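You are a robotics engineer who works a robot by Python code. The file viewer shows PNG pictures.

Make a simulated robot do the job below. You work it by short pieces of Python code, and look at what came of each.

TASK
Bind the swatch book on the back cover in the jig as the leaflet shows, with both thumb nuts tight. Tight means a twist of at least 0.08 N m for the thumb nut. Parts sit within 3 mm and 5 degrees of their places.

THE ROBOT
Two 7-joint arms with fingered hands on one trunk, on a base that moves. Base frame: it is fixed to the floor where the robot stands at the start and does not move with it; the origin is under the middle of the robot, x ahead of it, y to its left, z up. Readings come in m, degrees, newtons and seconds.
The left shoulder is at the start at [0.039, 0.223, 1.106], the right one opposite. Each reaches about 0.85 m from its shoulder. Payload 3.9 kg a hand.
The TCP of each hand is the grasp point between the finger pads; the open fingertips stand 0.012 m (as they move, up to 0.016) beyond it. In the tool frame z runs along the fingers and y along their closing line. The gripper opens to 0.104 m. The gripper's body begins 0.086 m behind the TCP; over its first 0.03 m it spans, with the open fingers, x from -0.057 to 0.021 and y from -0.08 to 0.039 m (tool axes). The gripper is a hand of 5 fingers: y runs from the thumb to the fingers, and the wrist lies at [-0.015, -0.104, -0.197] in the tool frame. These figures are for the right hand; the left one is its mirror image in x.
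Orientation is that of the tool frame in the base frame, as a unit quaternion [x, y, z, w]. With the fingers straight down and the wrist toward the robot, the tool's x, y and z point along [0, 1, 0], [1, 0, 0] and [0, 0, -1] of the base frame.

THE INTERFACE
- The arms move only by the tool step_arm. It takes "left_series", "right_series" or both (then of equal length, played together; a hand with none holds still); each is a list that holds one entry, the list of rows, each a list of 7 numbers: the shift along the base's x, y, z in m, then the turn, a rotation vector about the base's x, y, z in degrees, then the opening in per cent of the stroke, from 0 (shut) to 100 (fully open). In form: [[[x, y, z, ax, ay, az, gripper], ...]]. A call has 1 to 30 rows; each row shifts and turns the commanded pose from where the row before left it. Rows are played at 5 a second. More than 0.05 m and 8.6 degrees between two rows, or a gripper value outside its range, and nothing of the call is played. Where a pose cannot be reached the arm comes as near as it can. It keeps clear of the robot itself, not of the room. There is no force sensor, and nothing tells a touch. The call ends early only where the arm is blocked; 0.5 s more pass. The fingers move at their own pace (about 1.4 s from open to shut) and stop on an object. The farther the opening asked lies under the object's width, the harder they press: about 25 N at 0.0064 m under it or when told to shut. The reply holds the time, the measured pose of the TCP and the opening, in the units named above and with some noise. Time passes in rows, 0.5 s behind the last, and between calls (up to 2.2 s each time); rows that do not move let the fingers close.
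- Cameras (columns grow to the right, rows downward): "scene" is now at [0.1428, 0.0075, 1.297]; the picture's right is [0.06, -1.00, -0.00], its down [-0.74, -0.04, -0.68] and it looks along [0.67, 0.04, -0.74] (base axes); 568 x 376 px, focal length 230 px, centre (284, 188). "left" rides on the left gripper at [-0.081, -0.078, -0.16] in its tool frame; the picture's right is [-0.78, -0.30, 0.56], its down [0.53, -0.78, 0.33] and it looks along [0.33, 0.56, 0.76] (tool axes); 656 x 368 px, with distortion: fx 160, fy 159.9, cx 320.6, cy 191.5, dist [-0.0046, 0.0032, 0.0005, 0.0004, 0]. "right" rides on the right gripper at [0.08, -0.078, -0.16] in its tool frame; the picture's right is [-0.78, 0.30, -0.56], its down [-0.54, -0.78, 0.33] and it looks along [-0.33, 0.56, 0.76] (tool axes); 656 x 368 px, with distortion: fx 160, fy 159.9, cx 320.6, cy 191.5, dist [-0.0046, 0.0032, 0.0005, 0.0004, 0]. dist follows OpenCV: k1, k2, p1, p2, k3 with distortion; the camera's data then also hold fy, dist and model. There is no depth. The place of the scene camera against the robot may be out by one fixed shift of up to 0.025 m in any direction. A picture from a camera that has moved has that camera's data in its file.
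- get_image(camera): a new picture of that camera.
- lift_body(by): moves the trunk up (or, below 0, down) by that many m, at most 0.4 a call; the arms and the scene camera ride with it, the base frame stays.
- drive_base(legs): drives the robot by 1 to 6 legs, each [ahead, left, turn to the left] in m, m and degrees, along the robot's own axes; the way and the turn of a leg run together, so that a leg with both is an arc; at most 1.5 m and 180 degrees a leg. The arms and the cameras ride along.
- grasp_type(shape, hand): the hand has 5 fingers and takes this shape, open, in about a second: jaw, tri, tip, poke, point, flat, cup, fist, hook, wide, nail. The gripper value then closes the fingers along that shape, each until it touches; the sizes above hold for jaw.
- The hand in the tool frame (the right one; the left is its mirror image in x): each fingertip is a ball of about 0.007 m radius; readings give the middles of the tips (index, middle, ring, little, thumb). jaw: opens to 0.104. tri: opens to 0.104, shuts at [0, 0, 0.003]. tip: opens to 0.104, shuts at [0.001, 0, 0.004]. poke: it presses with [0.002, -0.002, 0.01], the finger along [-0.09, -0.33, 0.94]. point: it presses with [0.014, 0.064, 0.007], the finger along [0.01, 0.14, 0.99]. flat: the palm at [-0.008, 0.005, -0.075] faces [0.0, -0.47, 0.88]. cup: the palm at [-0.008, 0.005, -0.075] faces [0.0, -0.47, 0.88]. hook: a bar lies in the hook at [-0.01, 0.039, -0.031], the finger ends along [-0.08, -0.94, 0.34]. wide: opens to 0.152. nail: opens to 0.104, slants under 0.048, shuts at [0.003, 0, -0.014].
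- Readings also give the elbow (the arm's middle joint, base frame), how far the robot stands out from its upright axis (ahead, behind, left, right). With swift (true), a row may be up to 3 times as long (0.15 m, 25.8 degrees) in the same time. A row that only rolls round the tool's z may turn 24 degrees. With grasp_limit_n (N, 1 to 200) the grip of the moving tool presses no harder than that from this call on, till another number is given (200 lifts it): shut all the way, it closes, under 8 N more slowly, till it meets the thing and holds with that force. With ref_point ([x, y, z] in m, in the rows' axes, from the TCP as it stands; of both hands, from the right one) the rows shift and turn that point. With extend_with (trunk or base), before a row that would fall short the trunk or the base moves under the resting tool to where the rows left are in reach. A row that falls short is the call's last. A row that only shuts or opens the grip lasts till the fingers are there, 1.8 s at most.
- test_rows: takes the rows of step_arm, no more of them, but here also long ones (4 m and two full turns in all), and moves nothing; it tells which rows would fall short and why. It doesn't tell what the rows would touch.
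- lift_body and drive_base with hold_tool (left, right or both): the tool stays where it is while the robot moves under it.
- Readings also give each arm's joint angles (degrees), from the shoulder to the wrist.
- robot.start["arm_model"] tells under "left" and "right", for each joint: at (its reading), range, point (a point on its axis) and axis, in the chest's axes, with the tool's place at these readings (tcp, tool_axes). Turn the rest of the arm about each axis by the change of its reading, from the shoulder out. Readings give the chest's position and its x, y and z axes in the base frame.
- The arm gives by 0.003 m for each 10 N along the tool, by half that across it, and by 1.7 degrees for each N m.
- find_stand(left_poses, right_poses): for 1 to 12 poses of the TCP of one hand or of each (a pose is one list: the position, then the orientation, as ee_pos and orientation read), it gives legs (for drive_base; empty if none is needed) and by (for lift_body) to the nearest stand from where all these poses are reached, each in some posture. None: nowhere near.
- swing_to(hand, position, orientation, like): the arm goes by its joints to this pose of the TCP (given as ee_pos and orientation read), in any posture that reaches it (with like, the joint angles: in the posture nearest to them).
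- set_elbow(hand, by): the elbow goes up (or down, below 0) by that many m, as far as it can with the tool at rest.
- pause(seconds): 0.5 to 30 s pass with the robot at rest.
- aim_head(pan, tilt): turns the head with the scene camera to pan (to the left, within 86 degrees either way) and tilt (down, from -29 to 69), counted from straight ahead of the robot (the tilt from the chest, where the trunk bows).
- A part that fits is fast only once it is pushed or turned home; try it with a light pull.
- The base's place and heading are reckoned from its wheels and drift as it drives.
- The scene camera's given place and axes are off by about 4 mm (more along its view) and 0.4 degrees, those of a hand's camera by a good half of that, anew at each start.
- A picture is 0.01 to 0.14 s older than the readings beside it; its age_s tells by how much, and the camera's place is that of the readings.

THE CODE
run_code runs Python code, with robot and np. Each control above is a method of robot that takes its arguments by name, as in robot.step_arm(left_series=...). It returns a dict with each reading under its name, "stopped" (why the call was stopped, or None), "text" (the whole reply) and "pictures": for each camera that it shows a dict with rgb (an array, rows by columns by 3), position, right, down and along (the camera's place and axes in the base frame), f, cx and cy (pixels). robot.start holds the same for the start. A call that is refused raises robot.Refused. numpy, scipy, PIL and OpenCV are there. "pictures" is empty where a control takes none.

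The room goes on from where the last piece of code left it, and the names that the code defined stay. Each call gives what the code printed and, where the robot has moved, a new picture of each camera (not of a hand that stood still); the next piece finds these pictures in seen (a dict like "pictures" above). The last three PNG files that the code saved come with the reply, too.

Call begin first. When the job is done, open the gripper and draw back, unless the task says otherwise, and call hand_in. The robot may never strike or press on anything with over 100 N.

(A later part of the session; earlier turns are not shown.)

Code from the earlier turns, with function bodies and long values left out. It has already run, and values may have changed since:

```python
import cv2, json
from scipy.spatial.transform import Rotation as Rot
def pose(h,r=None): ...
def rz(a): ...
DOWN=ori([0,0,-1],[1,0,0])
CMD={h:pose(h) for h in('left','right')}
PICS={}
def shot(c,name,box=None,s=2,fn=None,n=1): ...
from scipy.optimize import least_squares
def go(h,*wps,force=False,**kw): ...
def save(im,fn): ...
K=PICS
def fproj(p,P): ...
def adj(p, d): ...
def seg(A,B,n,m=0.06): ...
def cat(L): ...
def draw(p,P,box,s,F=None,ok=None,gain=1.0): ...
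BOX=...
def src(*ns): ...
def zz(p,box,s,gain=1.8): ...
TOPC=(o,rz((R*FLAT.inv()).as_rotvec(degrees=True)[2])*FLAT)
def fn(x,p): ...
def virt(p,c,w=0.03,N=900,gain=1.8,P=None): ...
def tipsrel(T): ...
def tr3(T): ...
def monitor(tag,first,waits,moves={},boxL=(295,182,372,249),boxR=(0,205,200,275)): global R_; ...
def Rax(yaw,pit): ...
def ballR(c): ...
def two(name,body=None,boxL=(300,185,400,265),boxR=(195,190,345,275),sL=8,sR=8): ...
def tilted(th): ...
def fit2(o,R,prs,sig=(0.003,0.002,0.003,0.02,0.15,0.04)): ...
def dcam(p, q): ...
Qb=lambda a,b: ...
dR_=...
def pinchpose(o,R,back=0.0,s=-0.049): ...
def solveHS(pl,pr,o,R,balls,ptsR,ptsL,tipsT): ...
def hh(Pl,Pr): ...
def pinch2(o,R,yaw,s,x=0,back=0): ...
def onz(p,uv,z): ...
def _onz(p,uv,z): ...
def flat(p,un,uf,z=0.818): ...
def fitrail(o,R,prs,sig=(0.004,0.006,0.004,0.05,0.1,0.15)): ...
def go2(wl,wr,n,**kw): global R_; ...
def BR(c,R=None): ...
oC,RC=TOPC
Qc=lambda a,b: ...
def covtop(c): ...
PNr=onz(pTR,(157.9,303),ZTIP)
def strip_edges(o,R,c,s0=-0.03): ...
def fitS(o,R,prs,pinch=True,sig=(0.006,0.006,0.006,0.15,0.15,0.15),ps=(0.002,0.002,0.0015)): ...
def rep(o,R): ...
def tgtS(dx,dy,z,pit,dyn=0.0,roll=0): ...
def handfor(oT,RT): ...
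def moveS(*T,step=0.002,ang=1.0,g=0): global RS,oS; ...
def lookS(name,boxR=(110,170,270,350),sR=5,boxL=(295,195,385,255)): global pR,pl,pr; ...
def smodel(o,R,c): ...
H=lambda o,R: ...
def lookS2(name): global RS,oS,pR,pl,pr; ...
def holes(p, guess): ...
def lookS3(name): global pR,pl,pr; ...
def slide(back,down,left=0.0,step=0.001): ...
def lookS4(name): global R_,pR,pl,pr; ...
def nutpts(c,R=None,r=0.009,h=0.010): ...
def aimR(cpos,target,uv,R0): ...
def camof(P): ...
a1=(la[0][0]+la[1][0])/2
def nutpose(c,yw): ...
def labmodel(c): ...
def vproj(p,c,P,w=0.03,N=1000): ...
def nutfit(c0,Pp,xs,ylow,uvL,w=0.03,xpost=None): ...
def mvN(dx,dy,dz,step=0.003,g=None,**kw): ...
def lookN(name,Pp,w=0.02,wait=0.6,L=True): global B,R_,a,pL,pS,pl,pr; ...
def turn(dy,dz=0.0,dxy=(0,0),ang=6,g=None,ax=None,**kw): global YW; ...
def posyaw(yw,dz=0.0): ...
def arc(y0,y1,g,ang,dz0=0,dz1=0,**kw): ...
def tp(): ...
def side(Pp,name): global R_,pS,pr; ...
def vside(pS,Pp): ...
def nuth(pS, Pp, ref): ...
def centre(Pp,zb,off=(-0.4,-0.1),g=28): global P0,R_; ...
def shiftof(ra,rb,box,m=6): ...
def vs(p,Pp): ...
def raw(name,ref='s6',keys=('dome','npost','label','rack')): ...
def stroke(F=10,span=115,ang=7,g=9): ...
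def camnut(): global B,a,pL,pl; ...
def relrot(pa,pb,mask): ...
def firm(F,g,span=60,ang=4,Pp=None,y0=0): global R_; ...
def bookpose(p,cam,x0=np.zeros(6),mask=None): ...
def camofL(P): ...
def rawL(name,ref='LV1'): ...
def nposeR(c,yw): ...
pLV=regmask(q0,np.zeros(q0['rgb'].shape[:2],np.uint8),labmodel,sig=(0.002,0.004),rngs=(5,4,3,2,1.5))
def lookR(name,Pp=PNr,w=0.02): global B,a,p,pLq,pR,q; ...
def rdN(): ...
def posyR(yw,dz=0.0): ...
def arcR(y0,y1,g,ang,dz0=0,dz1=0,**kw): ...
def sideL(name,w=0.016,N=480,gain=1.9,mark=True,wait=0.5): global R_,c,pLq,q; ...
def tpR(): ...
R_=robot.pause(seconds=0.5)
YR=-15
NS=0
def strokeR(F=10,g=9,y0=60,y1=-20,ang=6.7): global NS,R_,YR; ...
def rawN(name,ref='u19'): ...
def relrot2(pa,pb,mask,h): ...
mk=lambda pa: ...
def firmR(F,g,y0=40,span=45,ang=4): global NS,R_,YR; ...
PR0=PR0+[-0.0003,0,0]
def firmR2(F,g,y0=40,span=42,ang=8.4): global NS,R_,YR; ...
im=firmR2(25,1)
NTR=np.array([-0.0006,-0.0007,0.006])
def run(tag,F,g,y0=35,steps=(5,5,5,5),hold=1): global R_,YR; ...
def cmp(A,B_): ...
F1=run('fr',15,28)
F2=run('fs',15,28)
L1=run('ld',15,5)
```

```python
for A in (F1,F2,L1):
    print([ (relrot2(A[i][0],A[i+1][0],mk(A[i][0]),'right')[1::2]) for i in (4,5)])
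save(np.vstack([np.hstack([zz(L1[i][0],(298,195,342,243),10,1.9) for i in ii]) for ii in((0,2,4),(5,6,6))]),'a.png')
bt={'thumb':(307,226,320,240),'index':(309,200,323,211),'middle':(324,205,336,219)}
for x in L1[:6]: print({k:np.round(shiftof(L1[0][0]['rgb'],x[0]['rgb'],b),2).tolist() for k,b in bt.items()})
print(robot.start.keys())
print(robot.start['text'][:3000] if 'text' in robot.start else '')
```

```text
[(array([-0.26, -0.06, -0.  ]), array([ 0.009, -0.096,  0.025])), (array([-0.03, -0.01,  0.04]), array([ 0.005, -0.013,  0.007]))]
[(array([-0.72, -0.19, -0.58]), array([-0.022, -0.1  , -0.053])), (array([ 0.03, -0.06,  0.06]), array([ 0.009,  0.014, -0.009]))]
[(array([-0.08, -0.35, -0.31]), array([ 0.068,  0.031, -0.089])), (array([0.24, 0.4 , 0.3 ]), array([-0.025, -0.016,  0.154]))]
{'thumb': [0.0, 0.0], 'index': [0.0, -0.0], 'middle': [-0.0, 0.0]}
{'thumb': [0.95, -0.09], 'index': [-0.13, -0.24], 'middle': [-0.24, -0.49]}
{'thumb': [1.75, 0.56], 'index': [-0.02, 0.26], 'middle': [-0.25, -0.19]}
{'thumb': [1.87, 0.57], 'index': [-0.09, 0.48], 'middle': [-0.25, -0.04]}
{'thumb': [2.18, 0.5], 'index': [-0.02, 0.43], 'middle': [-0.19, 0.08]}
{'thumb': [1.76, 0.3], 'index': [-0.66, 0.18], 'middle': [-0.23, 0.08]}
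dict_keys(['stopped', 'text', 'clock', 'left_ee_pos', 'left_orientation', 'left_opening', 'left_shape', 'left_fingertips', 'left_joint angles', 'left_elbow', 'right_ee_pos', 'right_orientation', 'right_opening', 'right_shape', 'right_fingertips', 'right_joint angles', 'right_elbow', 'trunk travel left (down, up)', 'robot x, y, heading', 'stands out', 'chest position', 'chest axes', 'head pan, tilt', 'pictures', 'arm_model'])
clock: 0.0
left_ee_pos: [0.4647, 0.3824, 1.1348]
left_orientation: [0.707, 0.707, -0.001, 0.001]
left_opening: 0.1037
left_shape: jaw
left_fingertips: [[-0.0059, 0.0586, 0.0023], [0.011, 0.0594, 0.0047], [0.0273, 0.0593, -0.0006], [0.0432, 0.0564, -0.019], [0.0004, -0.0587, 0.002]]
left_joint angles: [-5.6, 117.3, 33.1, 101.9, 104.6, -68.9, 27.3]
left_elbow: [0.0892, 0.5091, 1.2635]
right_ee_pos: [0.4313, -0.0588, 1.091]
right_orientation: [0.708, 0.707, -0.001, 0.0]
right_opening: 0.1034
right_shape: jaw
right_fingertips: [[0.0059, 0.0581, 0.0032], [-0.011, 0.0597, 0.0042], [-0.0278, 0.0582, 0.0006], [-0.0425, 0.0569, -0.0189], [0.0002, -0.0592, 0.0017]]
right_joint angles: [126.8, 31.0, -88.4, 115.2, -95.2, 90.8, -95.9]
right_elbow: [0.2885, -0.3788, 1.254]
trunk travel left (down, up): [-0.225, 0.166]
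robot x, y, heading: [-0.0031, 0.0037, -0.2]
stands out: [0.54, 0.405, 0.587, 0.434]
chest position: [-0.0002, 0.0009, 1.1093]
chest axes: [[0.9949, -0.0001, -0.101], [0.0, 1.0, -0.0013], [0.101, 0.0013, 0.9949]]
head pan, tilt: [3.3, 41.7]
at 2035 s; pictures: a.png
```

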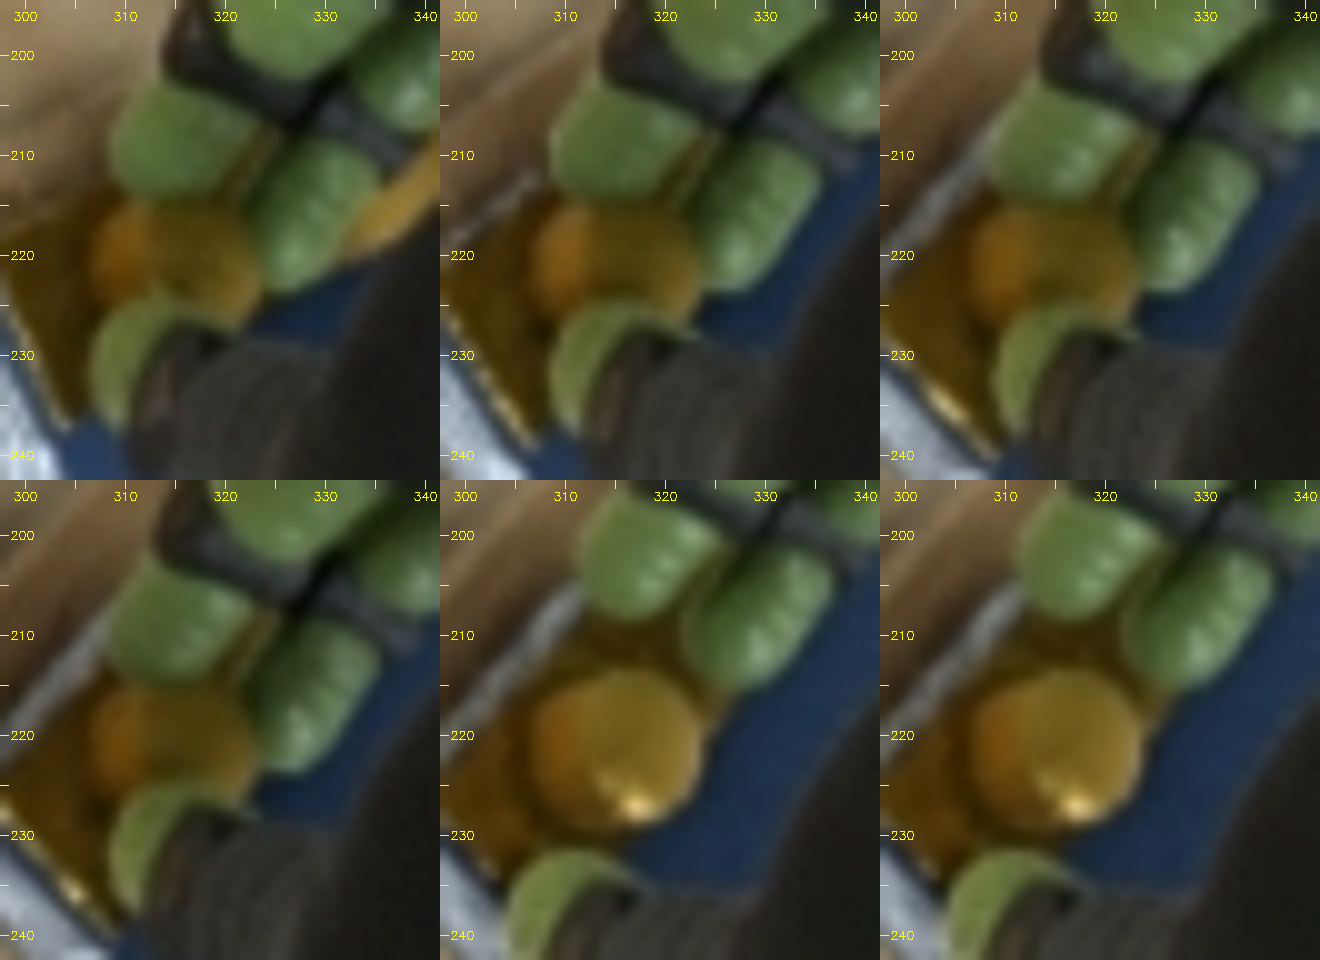

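```python
def rel(pa,pb): r=relrot2(pa,pb,mk(pa),'right'); return r[1].tolist(),r[3].tolist()
pa=shot('right','c0',n=3)
for g_ in (36,28,36,28):
    go('right',(None,None,g_),quiet=True); R_=robot.pause(seconds=0.5); pb=shot('right','c1',n=3); print('control',rel(pa,pb)); pa=pb
def twist(tag,F,g,nx,y0=35,steps=(8,6,6),ny=-0.7):
    global R_,YR,NTR
    NTR=np.array([nx/1000,ny/1000,0.006])
    arcR(YR,y0+10,28,8.4); arcR(y0+10,y0,28,5)
    go('right',(None,None,g),grasp_limit_n=F,quiet=True); P=[shot('right',tag+'0',n=2)]; print('closed',tpR()); y=y0
    for i,s in enumerate(steps):
        arcR(y,y-s,g,8.4); y-=s; P.append(shot('right',tag+str(i+1),n=2)); print(y,tpR(),{k:np.round(shiftof(P[0]['rgb'],P[-1]['rgb'],b),1).tolist() for k,b in bt.items()})
    R_=robot.pause(seconds=0.5); P.append(shot('right',tag+'h',n=3))
    go('right',(None,None,28),quiet=True); R_=robot.pause(seconds=0.5); P.append(shot('right',tag+'o',n=3)); YR=y
    print('settle',rel(P[-3],P[-2]),'release',rel(P[-2],P[-1]))
    save(np.hstack([zz(P[i],(298,195,342,243),8,1.9) for i in (0,1,-2,-1)]),'a.png')
twist('w1',25,1,-1.2)
```

```text
control ([-0.04, 0.07, -0.05], [-0.009, -0.005, 0.02])
control ([0.02, -0.02, 0.01], [0.002, 0.003, -0.008])
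control ([-0.0, 0.01, -0.01], [-0.0, 0.0, 0.001])
control ([-0.01, -0.01, 0.02], [0.002, -0.005, 0.003])
closed [[10.7, 7.3, 3.9], [-9.5, 10.1, 3.9], [1.9, -11.4, 3.3]]
27 [[9.6, 4.2, 3.5], [-9.7, 10.8, 3.7], [-0.6, -11.6, 1.3]] {'thumb': [1.1, -0.1], 'index': [-0.3, 1.8], 'middle': [0.7, 0.2]}
21 [[9.4, 3.5, 3.0], [-7.1, 12.5, 3.6], [-0.2, -12.7, 2.3]] {'thumb': [1.0, -0.8], 'index': [-0.5, 2.1], 'middle': [-5.5, 2.0]}
15 [[10.7, 3.2, 2.2], [-9.7, -5.7, -4.0], [2.0, 13.1, -7.4]] {'thumb': [4.8, -0.7], 'index': [0.1, 2.8], 'middle': [-3.7, 4.3]}
settle ([0.6, 0.42, -0.04], [-0.036, -0.084, 0.005]) release ([0.96, 8.7, -5.25], [-1.0, 0.155, 0.467])
at 2052 s; pictures: scene, right, a.png
```

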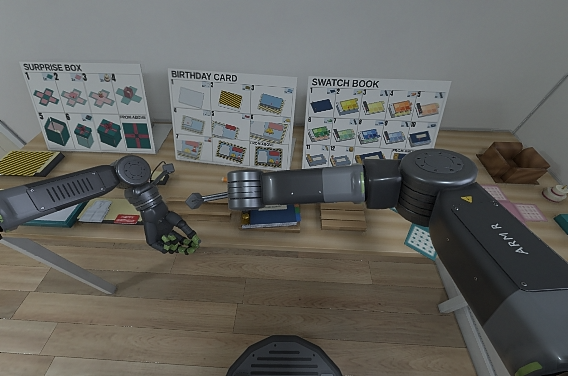

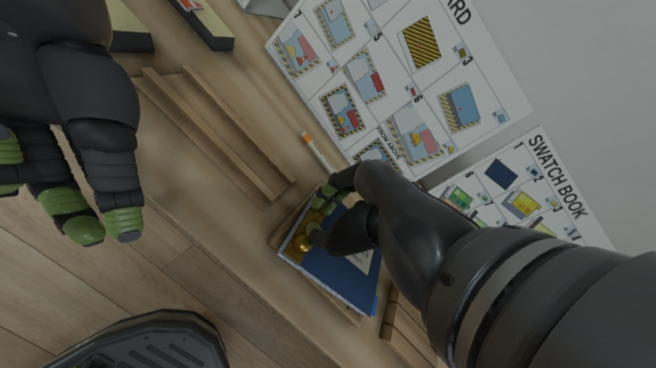

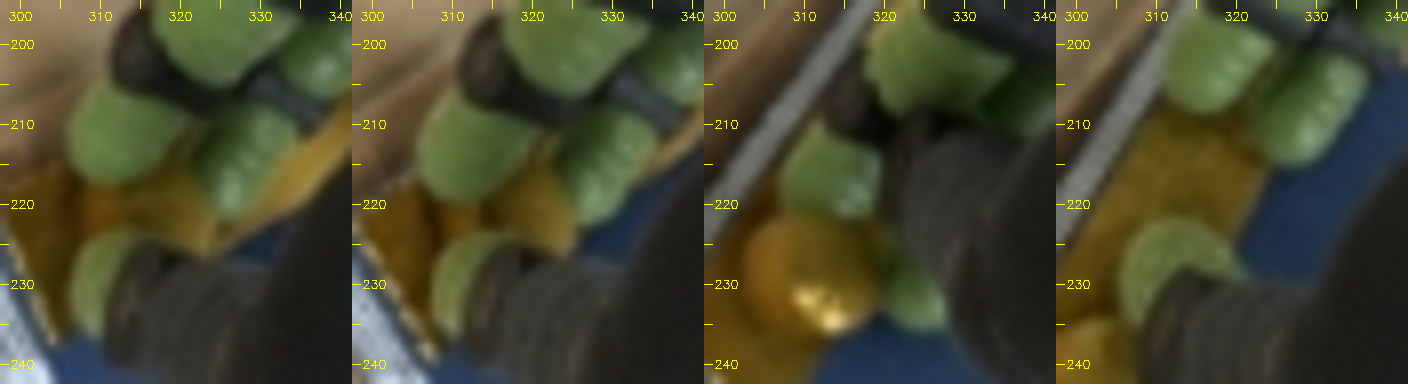

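```python
R_=robot.pause(seconds=0.5)
print(tpR(),R_['right_opening'],((pose('right')[0]-CMD['right'][0])*1000).round(1),(pose('right')[1]*CMD['right'][1].inv()).as_rotvec(degrees=True).round(2))
q=shot('left','m0L',n=3); p=shot('right','m0',n=3); s_=shot('scene','m0s',n=3)
save(np.vstack([zz(K[n],(380,150,656,310),4,1.6) for n in('u25','m0L')]),'a.png')
save(np.hstack([zz(x,(250,160,410,340),4,1.7) for x in (K['ldo'],p)]),'b.png')
save(zz(s_,(190,160,350,250),6,1.3),'c.png')
```

```text
[[9.2, 21.6, 3.4], [-8.9, 22.2, 4.0], [2.0, -11.6, 0.8]] 0.0286 [10.   1.3  6.4] [ 0.   -1.06 -1.02]
at 2053 s; pictures: scene, a.png, b.png, c.png
```

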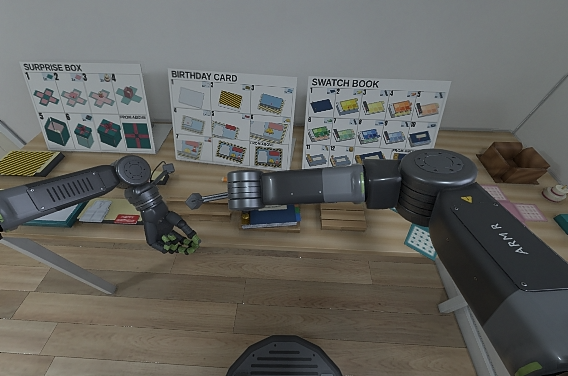

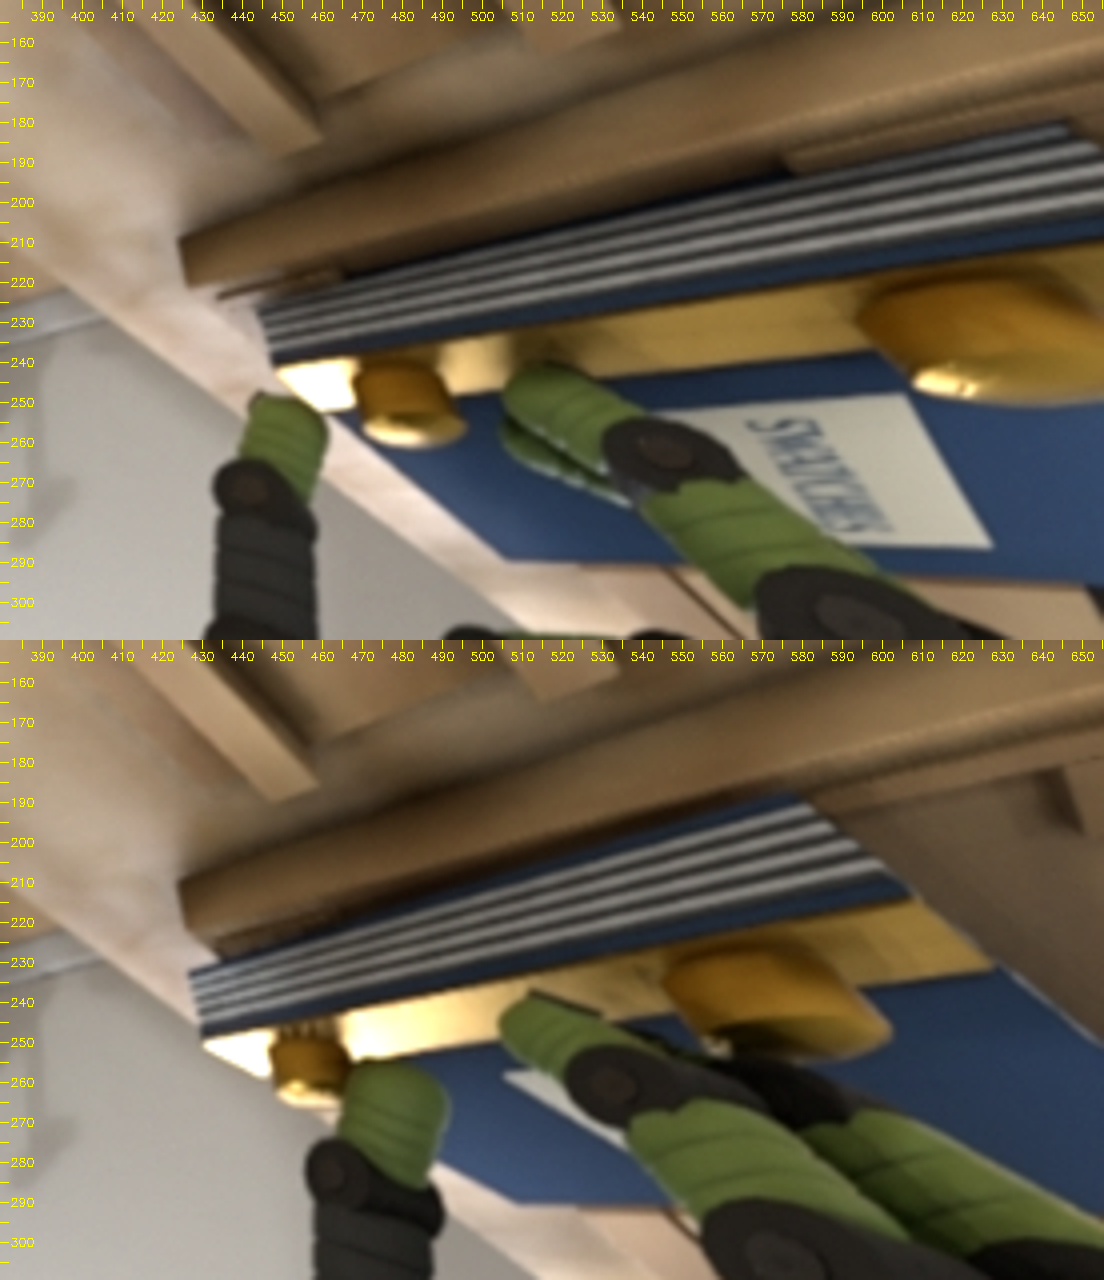

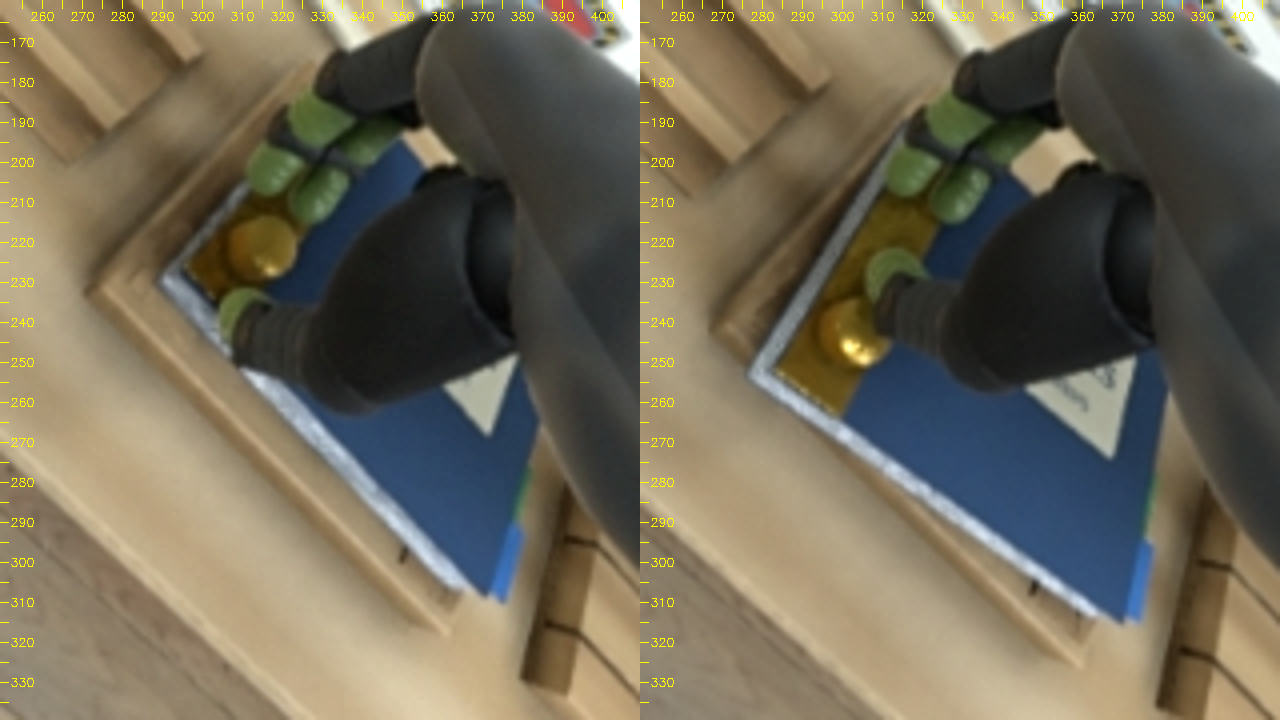

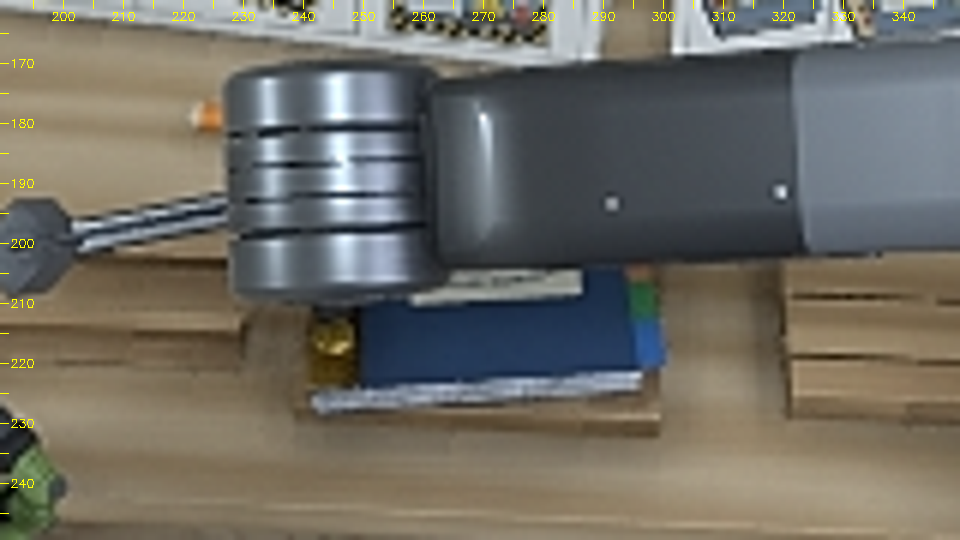

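```python
pm=pose('right')[0]; print(pm,CMD['right'][0])
go('right',(pm+[0.001,0.001,0.001],None,9,0.003),grasp_limit_n=5); R_=robot.pause(seconds=0.5)
print(tpR(),((pose('right')[0]-CMD['right'][0])*1000).round(1))
q=shot('left','m1L',n=3); p=shot('right','m1',n=3)
save(np.vstack([zz(K[n],(380,150,656,310),4,1.6) for n in('m0L','m1L')]),'a.png')
save(zz(p,(250,160,410,340),5,1.7),'b.png')
```

```text
[0.4859 0.0975 0.8634] [0.4759 0.0961 0.857 ]
right [0.488  0.0944 0.8651] y [ 0.968  0.251 -0.   ] z [ 0.002 -0.009 -1.   ] op 0.01 tri [79.6, 4.2, -98.2, 87.5, -138.9, 71.2, -100.3]
   err mm [ 1.2 -4.   0.7] deg [-0.5 -0.1 -0.5]
[[7.9, 12.3, 4.2], [-8.1, 11.7, 4.9], [0.1, -10.2, 3.5]] [ 1.4 -3.9  0.8]
at 2055 s; pictures: scene, right, a.png, b.png
```

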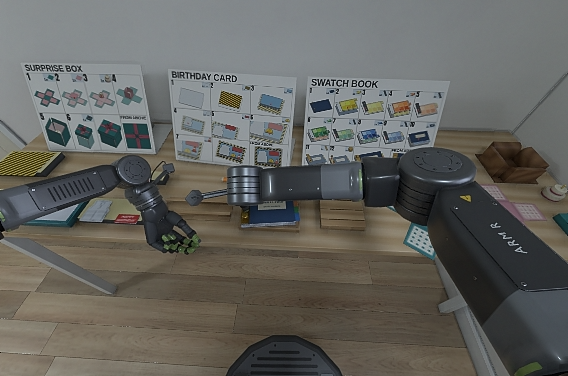

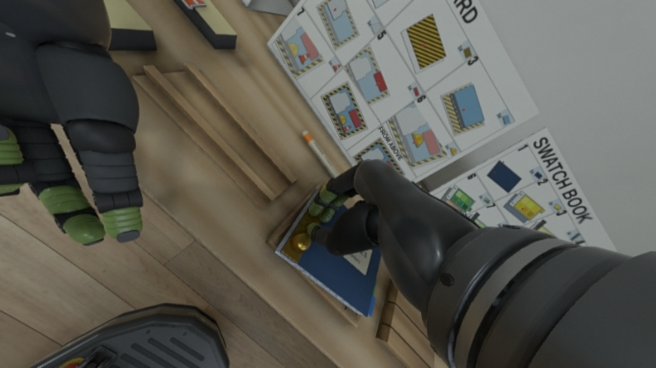

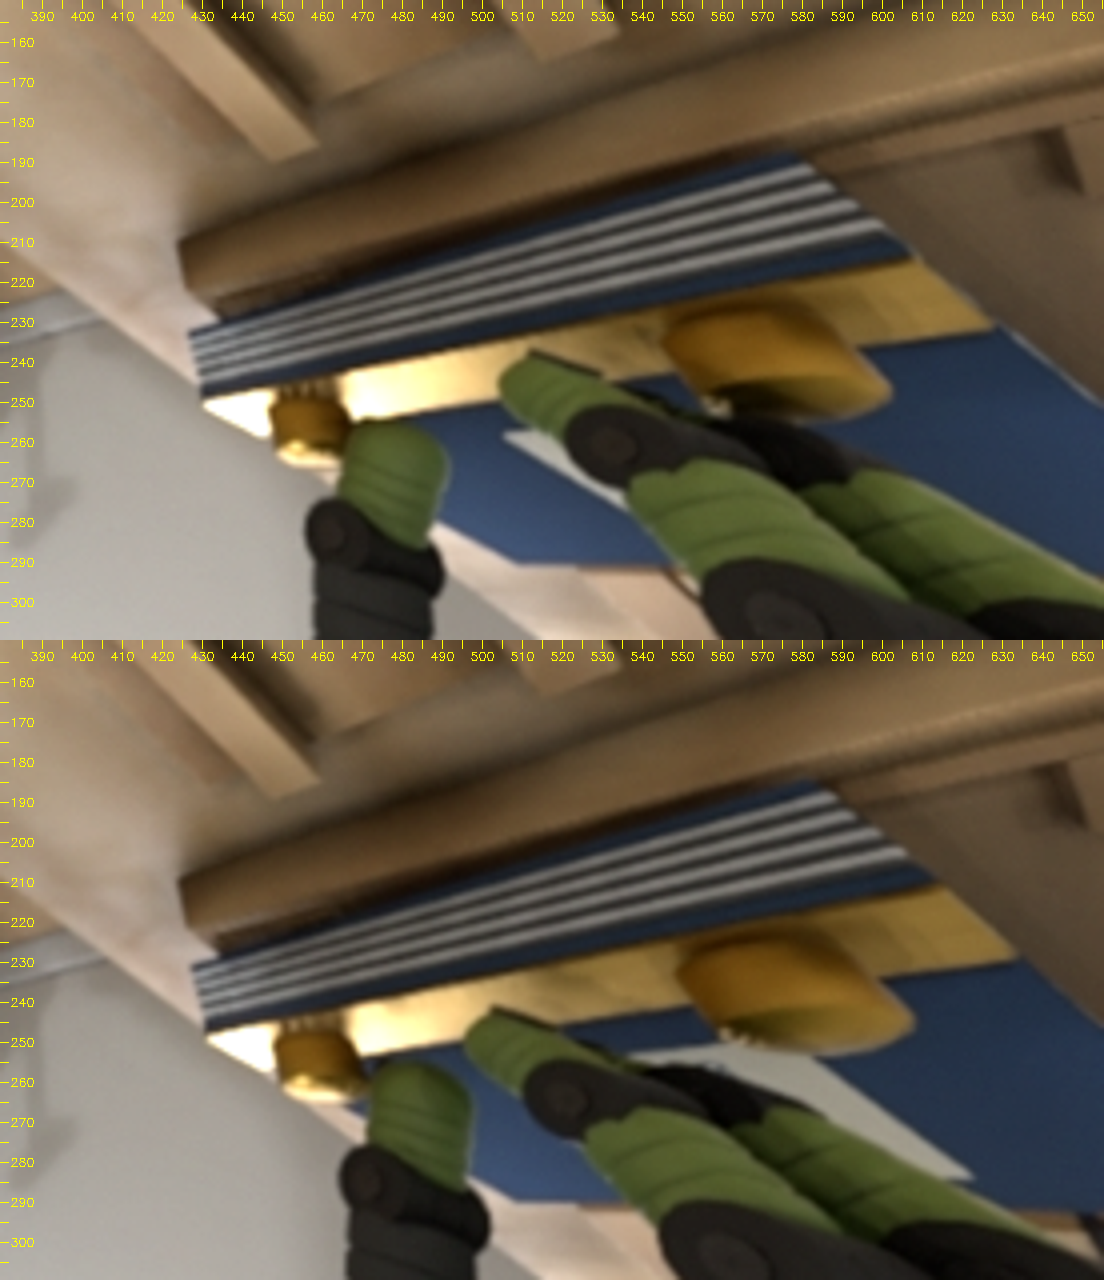

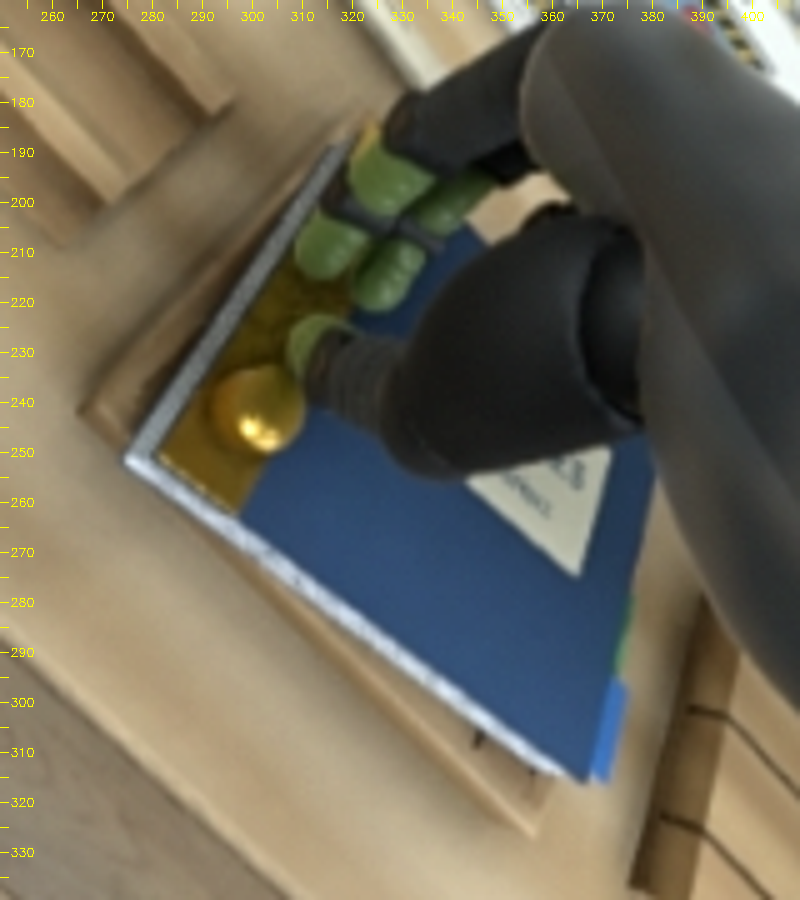

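```python
go('right',(CMD['right'][0]+[0.002,0,0.012],None,None,0.004),(CMD['right'][0]+[0.002,0,0.05],None,None,0.02),quiet=True)
go('right',((0.53,0.08,0.93),rz(50)*DOWN,None,0.02)); R_=robot.pause(seconds=0.6)
q=shot('left','m2L',n=4); p=shot('right','m2',n=4); s_=shot('scene','m2s',n=3)
save(zz(q,(400,150,656,310),5,1.6),'a.png')
save(zz(p,(220,180,400,368),5,1.7),'b.png')
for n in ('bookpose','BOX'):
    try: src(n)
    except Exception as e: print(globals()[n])
print(TOPC[0],TOPC[1].as_euler('xyz',degrees=True))
print([k for k in PICS.keys()][:120])
```

```text
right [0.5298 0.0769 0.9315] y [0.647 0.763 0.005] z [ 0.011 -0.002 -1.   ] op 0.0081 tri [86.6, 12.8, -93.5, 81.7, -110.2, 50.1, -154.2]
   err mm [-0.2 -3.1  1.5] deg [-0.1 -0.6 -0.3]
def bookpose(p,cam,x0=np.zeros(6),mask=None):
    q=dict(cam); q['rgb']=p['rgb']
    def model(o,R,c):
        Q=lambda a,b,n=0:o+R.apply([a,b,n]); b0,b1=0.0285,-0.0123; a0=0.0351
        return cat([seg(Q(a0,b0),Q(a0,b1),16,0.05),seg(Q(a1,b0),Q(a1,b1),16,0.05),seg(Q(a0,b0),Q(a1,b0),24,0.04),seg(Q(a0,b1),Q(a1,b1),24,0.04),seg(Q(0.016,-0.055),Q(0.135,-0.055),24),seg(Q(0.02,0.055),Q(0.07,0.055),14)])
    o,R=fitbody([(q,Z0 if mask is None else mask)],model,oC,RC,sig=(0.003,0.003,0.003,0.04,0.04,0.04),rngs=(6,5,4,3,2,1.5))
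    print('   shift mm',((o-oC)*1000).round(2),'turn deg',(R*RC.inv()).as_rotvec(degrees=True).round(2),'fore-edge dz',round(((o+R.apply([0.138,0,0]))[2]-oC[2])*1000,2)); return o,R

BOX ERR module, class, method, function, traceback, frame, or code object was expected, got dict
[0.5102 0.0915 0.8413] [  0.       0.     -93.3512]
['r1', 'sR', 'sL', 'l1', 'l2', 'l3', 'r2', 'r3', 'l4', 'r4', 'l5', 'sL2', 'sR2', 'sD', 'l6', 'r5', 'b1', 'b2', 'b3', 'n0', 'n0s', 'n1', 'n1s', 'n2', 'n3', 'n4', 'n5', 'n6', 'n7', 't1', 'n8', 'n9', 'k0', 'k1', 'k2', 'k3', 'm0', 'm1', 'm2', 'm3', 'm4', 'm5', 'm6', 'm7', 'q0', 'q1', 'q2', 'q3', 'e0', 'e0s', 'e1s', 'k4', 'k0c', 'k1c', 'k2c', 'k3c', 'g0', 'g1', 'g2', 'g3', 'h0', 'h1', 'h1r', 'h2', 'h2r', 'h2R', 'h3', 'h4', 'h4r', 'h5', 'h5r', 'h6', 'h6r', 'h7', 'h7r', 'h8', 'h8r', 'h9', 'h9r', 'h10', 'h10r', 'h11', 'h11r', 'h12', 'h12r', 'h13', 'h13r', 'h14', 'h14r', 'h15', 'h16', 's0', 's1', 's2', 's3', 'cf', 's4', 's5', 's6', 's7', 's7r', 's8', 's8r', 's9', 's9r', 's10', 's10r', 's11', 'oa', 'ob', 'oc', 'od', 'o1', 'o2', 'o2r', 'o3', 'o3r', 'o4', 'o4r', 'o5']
at 2059 s; pictures: scene, right, a.png, b.png
```

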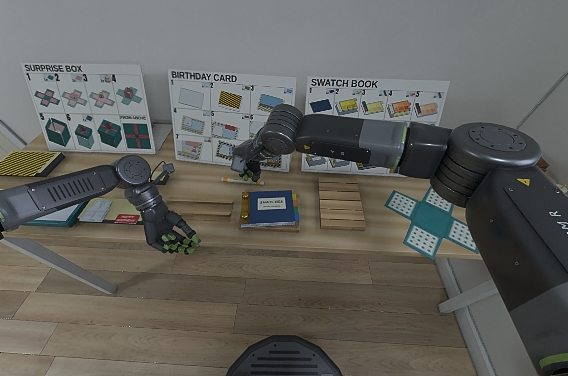

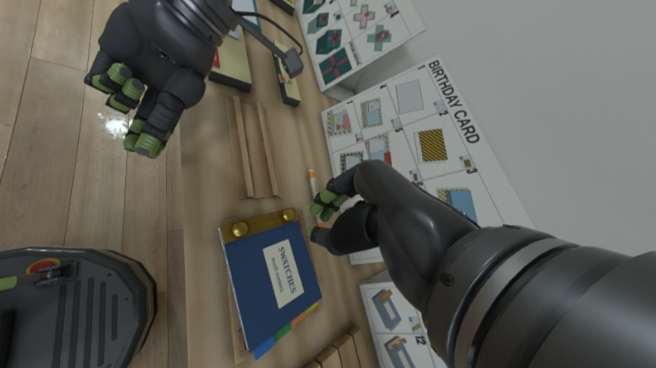

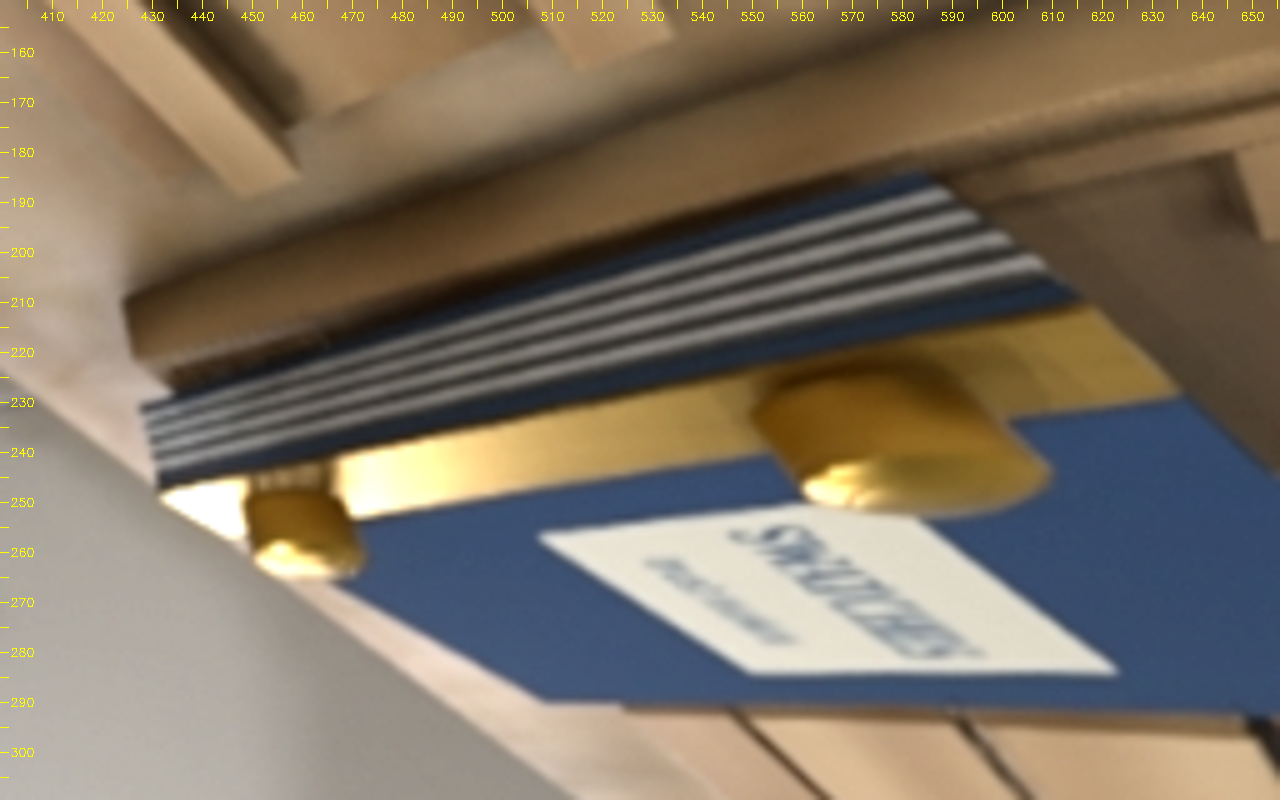

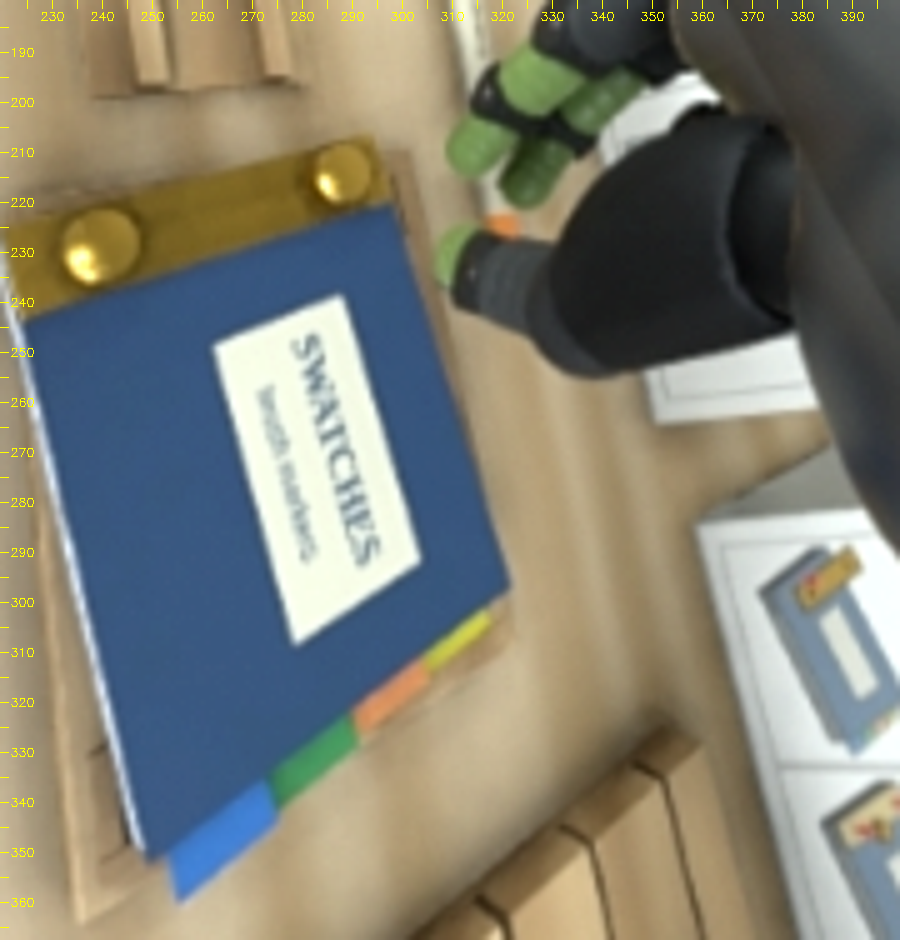

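```python
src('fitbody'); print(BOX)
def bmodel(o,R,c):
    Q=lambda a,b,n=0:o+R.apply([a,b,n]); b0,b1=0.0285,-0.0123; a0=0.0351
    return cat([seg(Q(a0,b0),Q(a0,b1),16,0.05),seg(Q(a1,b0),Q(a1,b1),16,0.05),seg(Q(a0,b0),Q(a1,b0),24,0.04),seg(Q(a0,b1),Q(a1,b1),24,0.04),seg(Q(0.016,-0.055),Q(0.135,-0.055),24),seg(Q(0.016,0.055),Q(0.135,0.055),24)])
pq=dict(pLV); pq['rgb']=K['m2L']['rgb']; pr_=adj(K['m2'],dR_)
# start from hand-picked label corners
b0,b1,a0=0.0285,-0.0123,0.0351
Lc=np.array([[a0,b1,0],[a0,b0,0],[a1,b0,0],[a1,b1,0]])
UR=np.array([[262.3,249],[288,238.5],[303.5,291.7],[278.5,308.5]]); UL={0:(507,257),3:(549,284),2:(623,284.3)}
def f(x):
    o=oC+x[:3]; R=Rot.from_rotvec(x[3:])*RC; P=o+R.apply(Lc)
    return np.r_[(fproj(pr_,P)-UR).ravel()*0.5,(fproj(pq,P[list(UL)])-np.array(list(UL.values()))).ravel()]
s=least_squares(f,np.zeros(6),x_scale=1e-3); print(s.x[:3]*1000,np.degrees(s.x[3:]),s.fun.round(1))
oB=oC+s.x[:3]; RB=Rot.from_rotvec(s.x[3:])*RC
cor=np.array([[-0.012,-0.055,0],[-0.012,0.055,0],[0.138,0.055,0],[0.138,-0.055,0]])
print((oB+RB.apply(cor)-(oC+RC.apply(cor)))*1000)
P=np.vstack([bmodel(oB,RB,None)[0],oB+RB.apply(cor),oB+RB.apply([[0,0.035,0.0115],[0,-0.035,0.0115]])])
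save(np.vstack([draw(pq,P,(400,170,656,310),4,gain=1.5),draw(pr_,P,(150,180,406,368),4,gain=1.5)]),'a.png')
for n in ('l1','l2','l3','r2','r3','l4','r4','l5','b1','b2','b3','n0','n1','n2','n3'):
    x=PICS[n]; print(n,x['position'].round(3),fproj(x,np.array([[0.51,0.03,0.82]])).round())
```

```text
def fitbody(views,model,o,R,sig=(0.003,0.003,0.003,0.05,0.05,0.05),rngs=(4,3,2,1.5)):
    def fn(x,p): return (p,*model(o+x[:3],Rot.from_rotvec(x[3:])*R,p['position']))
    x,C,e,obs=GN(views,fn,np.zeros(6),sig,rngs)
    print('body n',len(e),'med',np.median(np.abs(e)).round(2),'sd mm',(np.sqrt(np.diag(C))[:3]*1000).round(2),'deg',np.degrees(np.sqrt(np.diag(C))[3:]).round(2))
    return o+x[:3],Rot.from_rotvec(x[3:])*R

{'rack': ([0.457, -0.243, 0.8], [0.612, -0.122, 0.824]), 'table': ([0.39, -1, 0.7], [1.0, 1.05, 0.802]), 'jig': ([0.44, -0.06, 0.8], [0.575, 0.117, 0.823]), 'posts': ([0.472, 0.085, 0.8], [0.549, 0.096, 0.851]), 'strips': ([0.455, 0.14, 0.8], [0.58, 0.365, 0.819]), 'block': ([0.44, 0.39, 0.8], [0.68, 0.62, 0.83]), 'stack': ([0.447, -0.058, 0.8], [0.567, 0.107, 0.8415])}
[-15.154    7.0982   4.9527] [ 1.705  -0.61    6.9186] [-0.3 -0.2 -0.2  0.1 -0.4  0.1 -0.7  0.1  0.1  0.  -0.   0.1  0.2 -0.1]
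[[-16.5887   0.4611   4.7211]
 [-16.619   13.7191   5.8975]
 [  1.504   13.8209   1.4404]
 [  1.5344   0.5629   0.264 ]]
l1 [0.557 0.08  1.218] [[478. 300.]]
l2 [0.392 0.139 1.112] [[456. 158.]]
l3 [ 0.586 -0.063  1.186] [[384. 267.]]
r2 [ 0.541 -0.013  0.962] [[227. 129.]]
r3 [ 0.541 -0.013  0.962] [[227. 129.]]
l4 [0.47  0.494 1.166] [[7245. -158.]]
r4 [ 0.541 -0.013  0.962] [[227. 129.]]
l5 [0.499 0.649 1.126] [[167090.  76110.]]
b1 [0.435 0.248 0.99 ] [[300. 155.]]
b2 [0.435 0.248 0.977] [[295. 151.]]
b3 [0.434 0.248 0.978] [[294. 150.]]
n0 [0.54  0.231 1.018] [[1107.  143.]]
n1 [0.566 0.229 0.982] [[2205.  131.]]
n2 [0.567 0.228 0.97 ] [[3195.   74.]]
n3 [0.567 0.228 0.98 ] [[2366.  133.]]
at 2059 s; pictures: a.png
```

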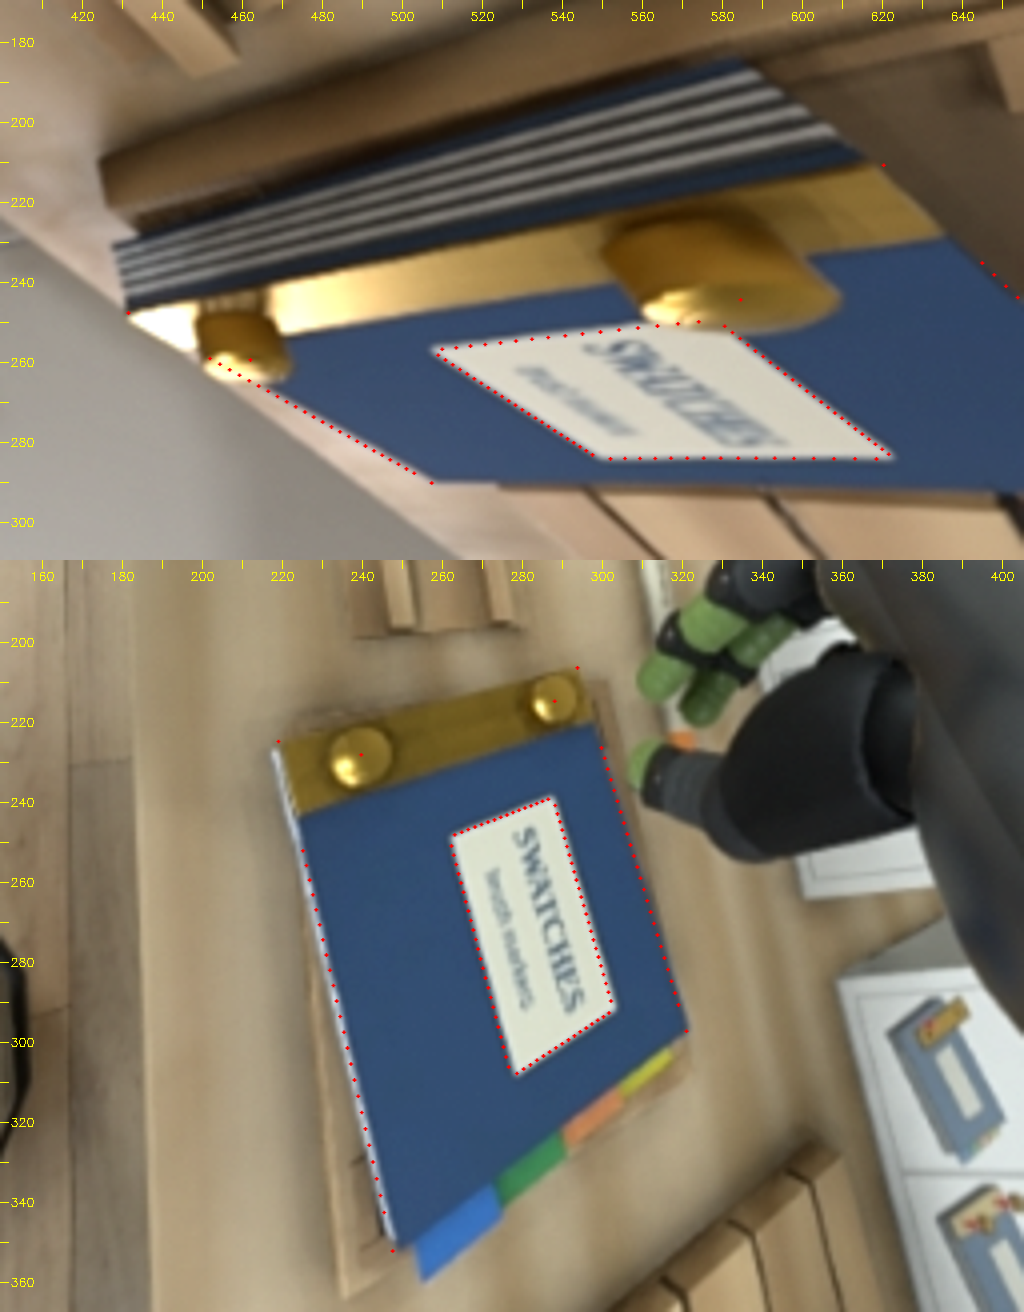

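```python
def topview(p,z,box=(0.42,0.60,-0.08,0.14),s=4000,gain=1.5):
    xs=np.arange(box[1],box[0],-1/s); ys=np.arange(box[3],box[2],-1/s); Y,X=np.meshgrid(ys,xs)
    uv=fproj(p,np.stack([X.ravel(),Y.ravel(),np.full(X.size,z)],1)).reshape(*X.shape,2).astype(np.float32)
    return np.clip(cv2.remap(p['rgb'],uv[...,0],uv[...,1],cv2.INTER_CUBIC).astype(np.float32)*gain,0,255).astype(np.uint8)
ims=[]
for n in ('r2','b2'):
    x=PICS[n]; u=fproj(x,np.array([[0.44,-0.06,0.8],[0.44,0.12,0.8],[0.58,0.12,0.82],[0.58,-0.06,0.82]])); lo=np.maximum(u.min(0)-15,0).astype(int); hi=np.minimum(u.max(0)+15,[656,368]).astype(int)
    save(zz(x,(*lo,*hi),int(1100/max(hi-lo)),1.6),n+'.png')
```

```text
at 2059 s; pictures: r2.png, b2.png
```

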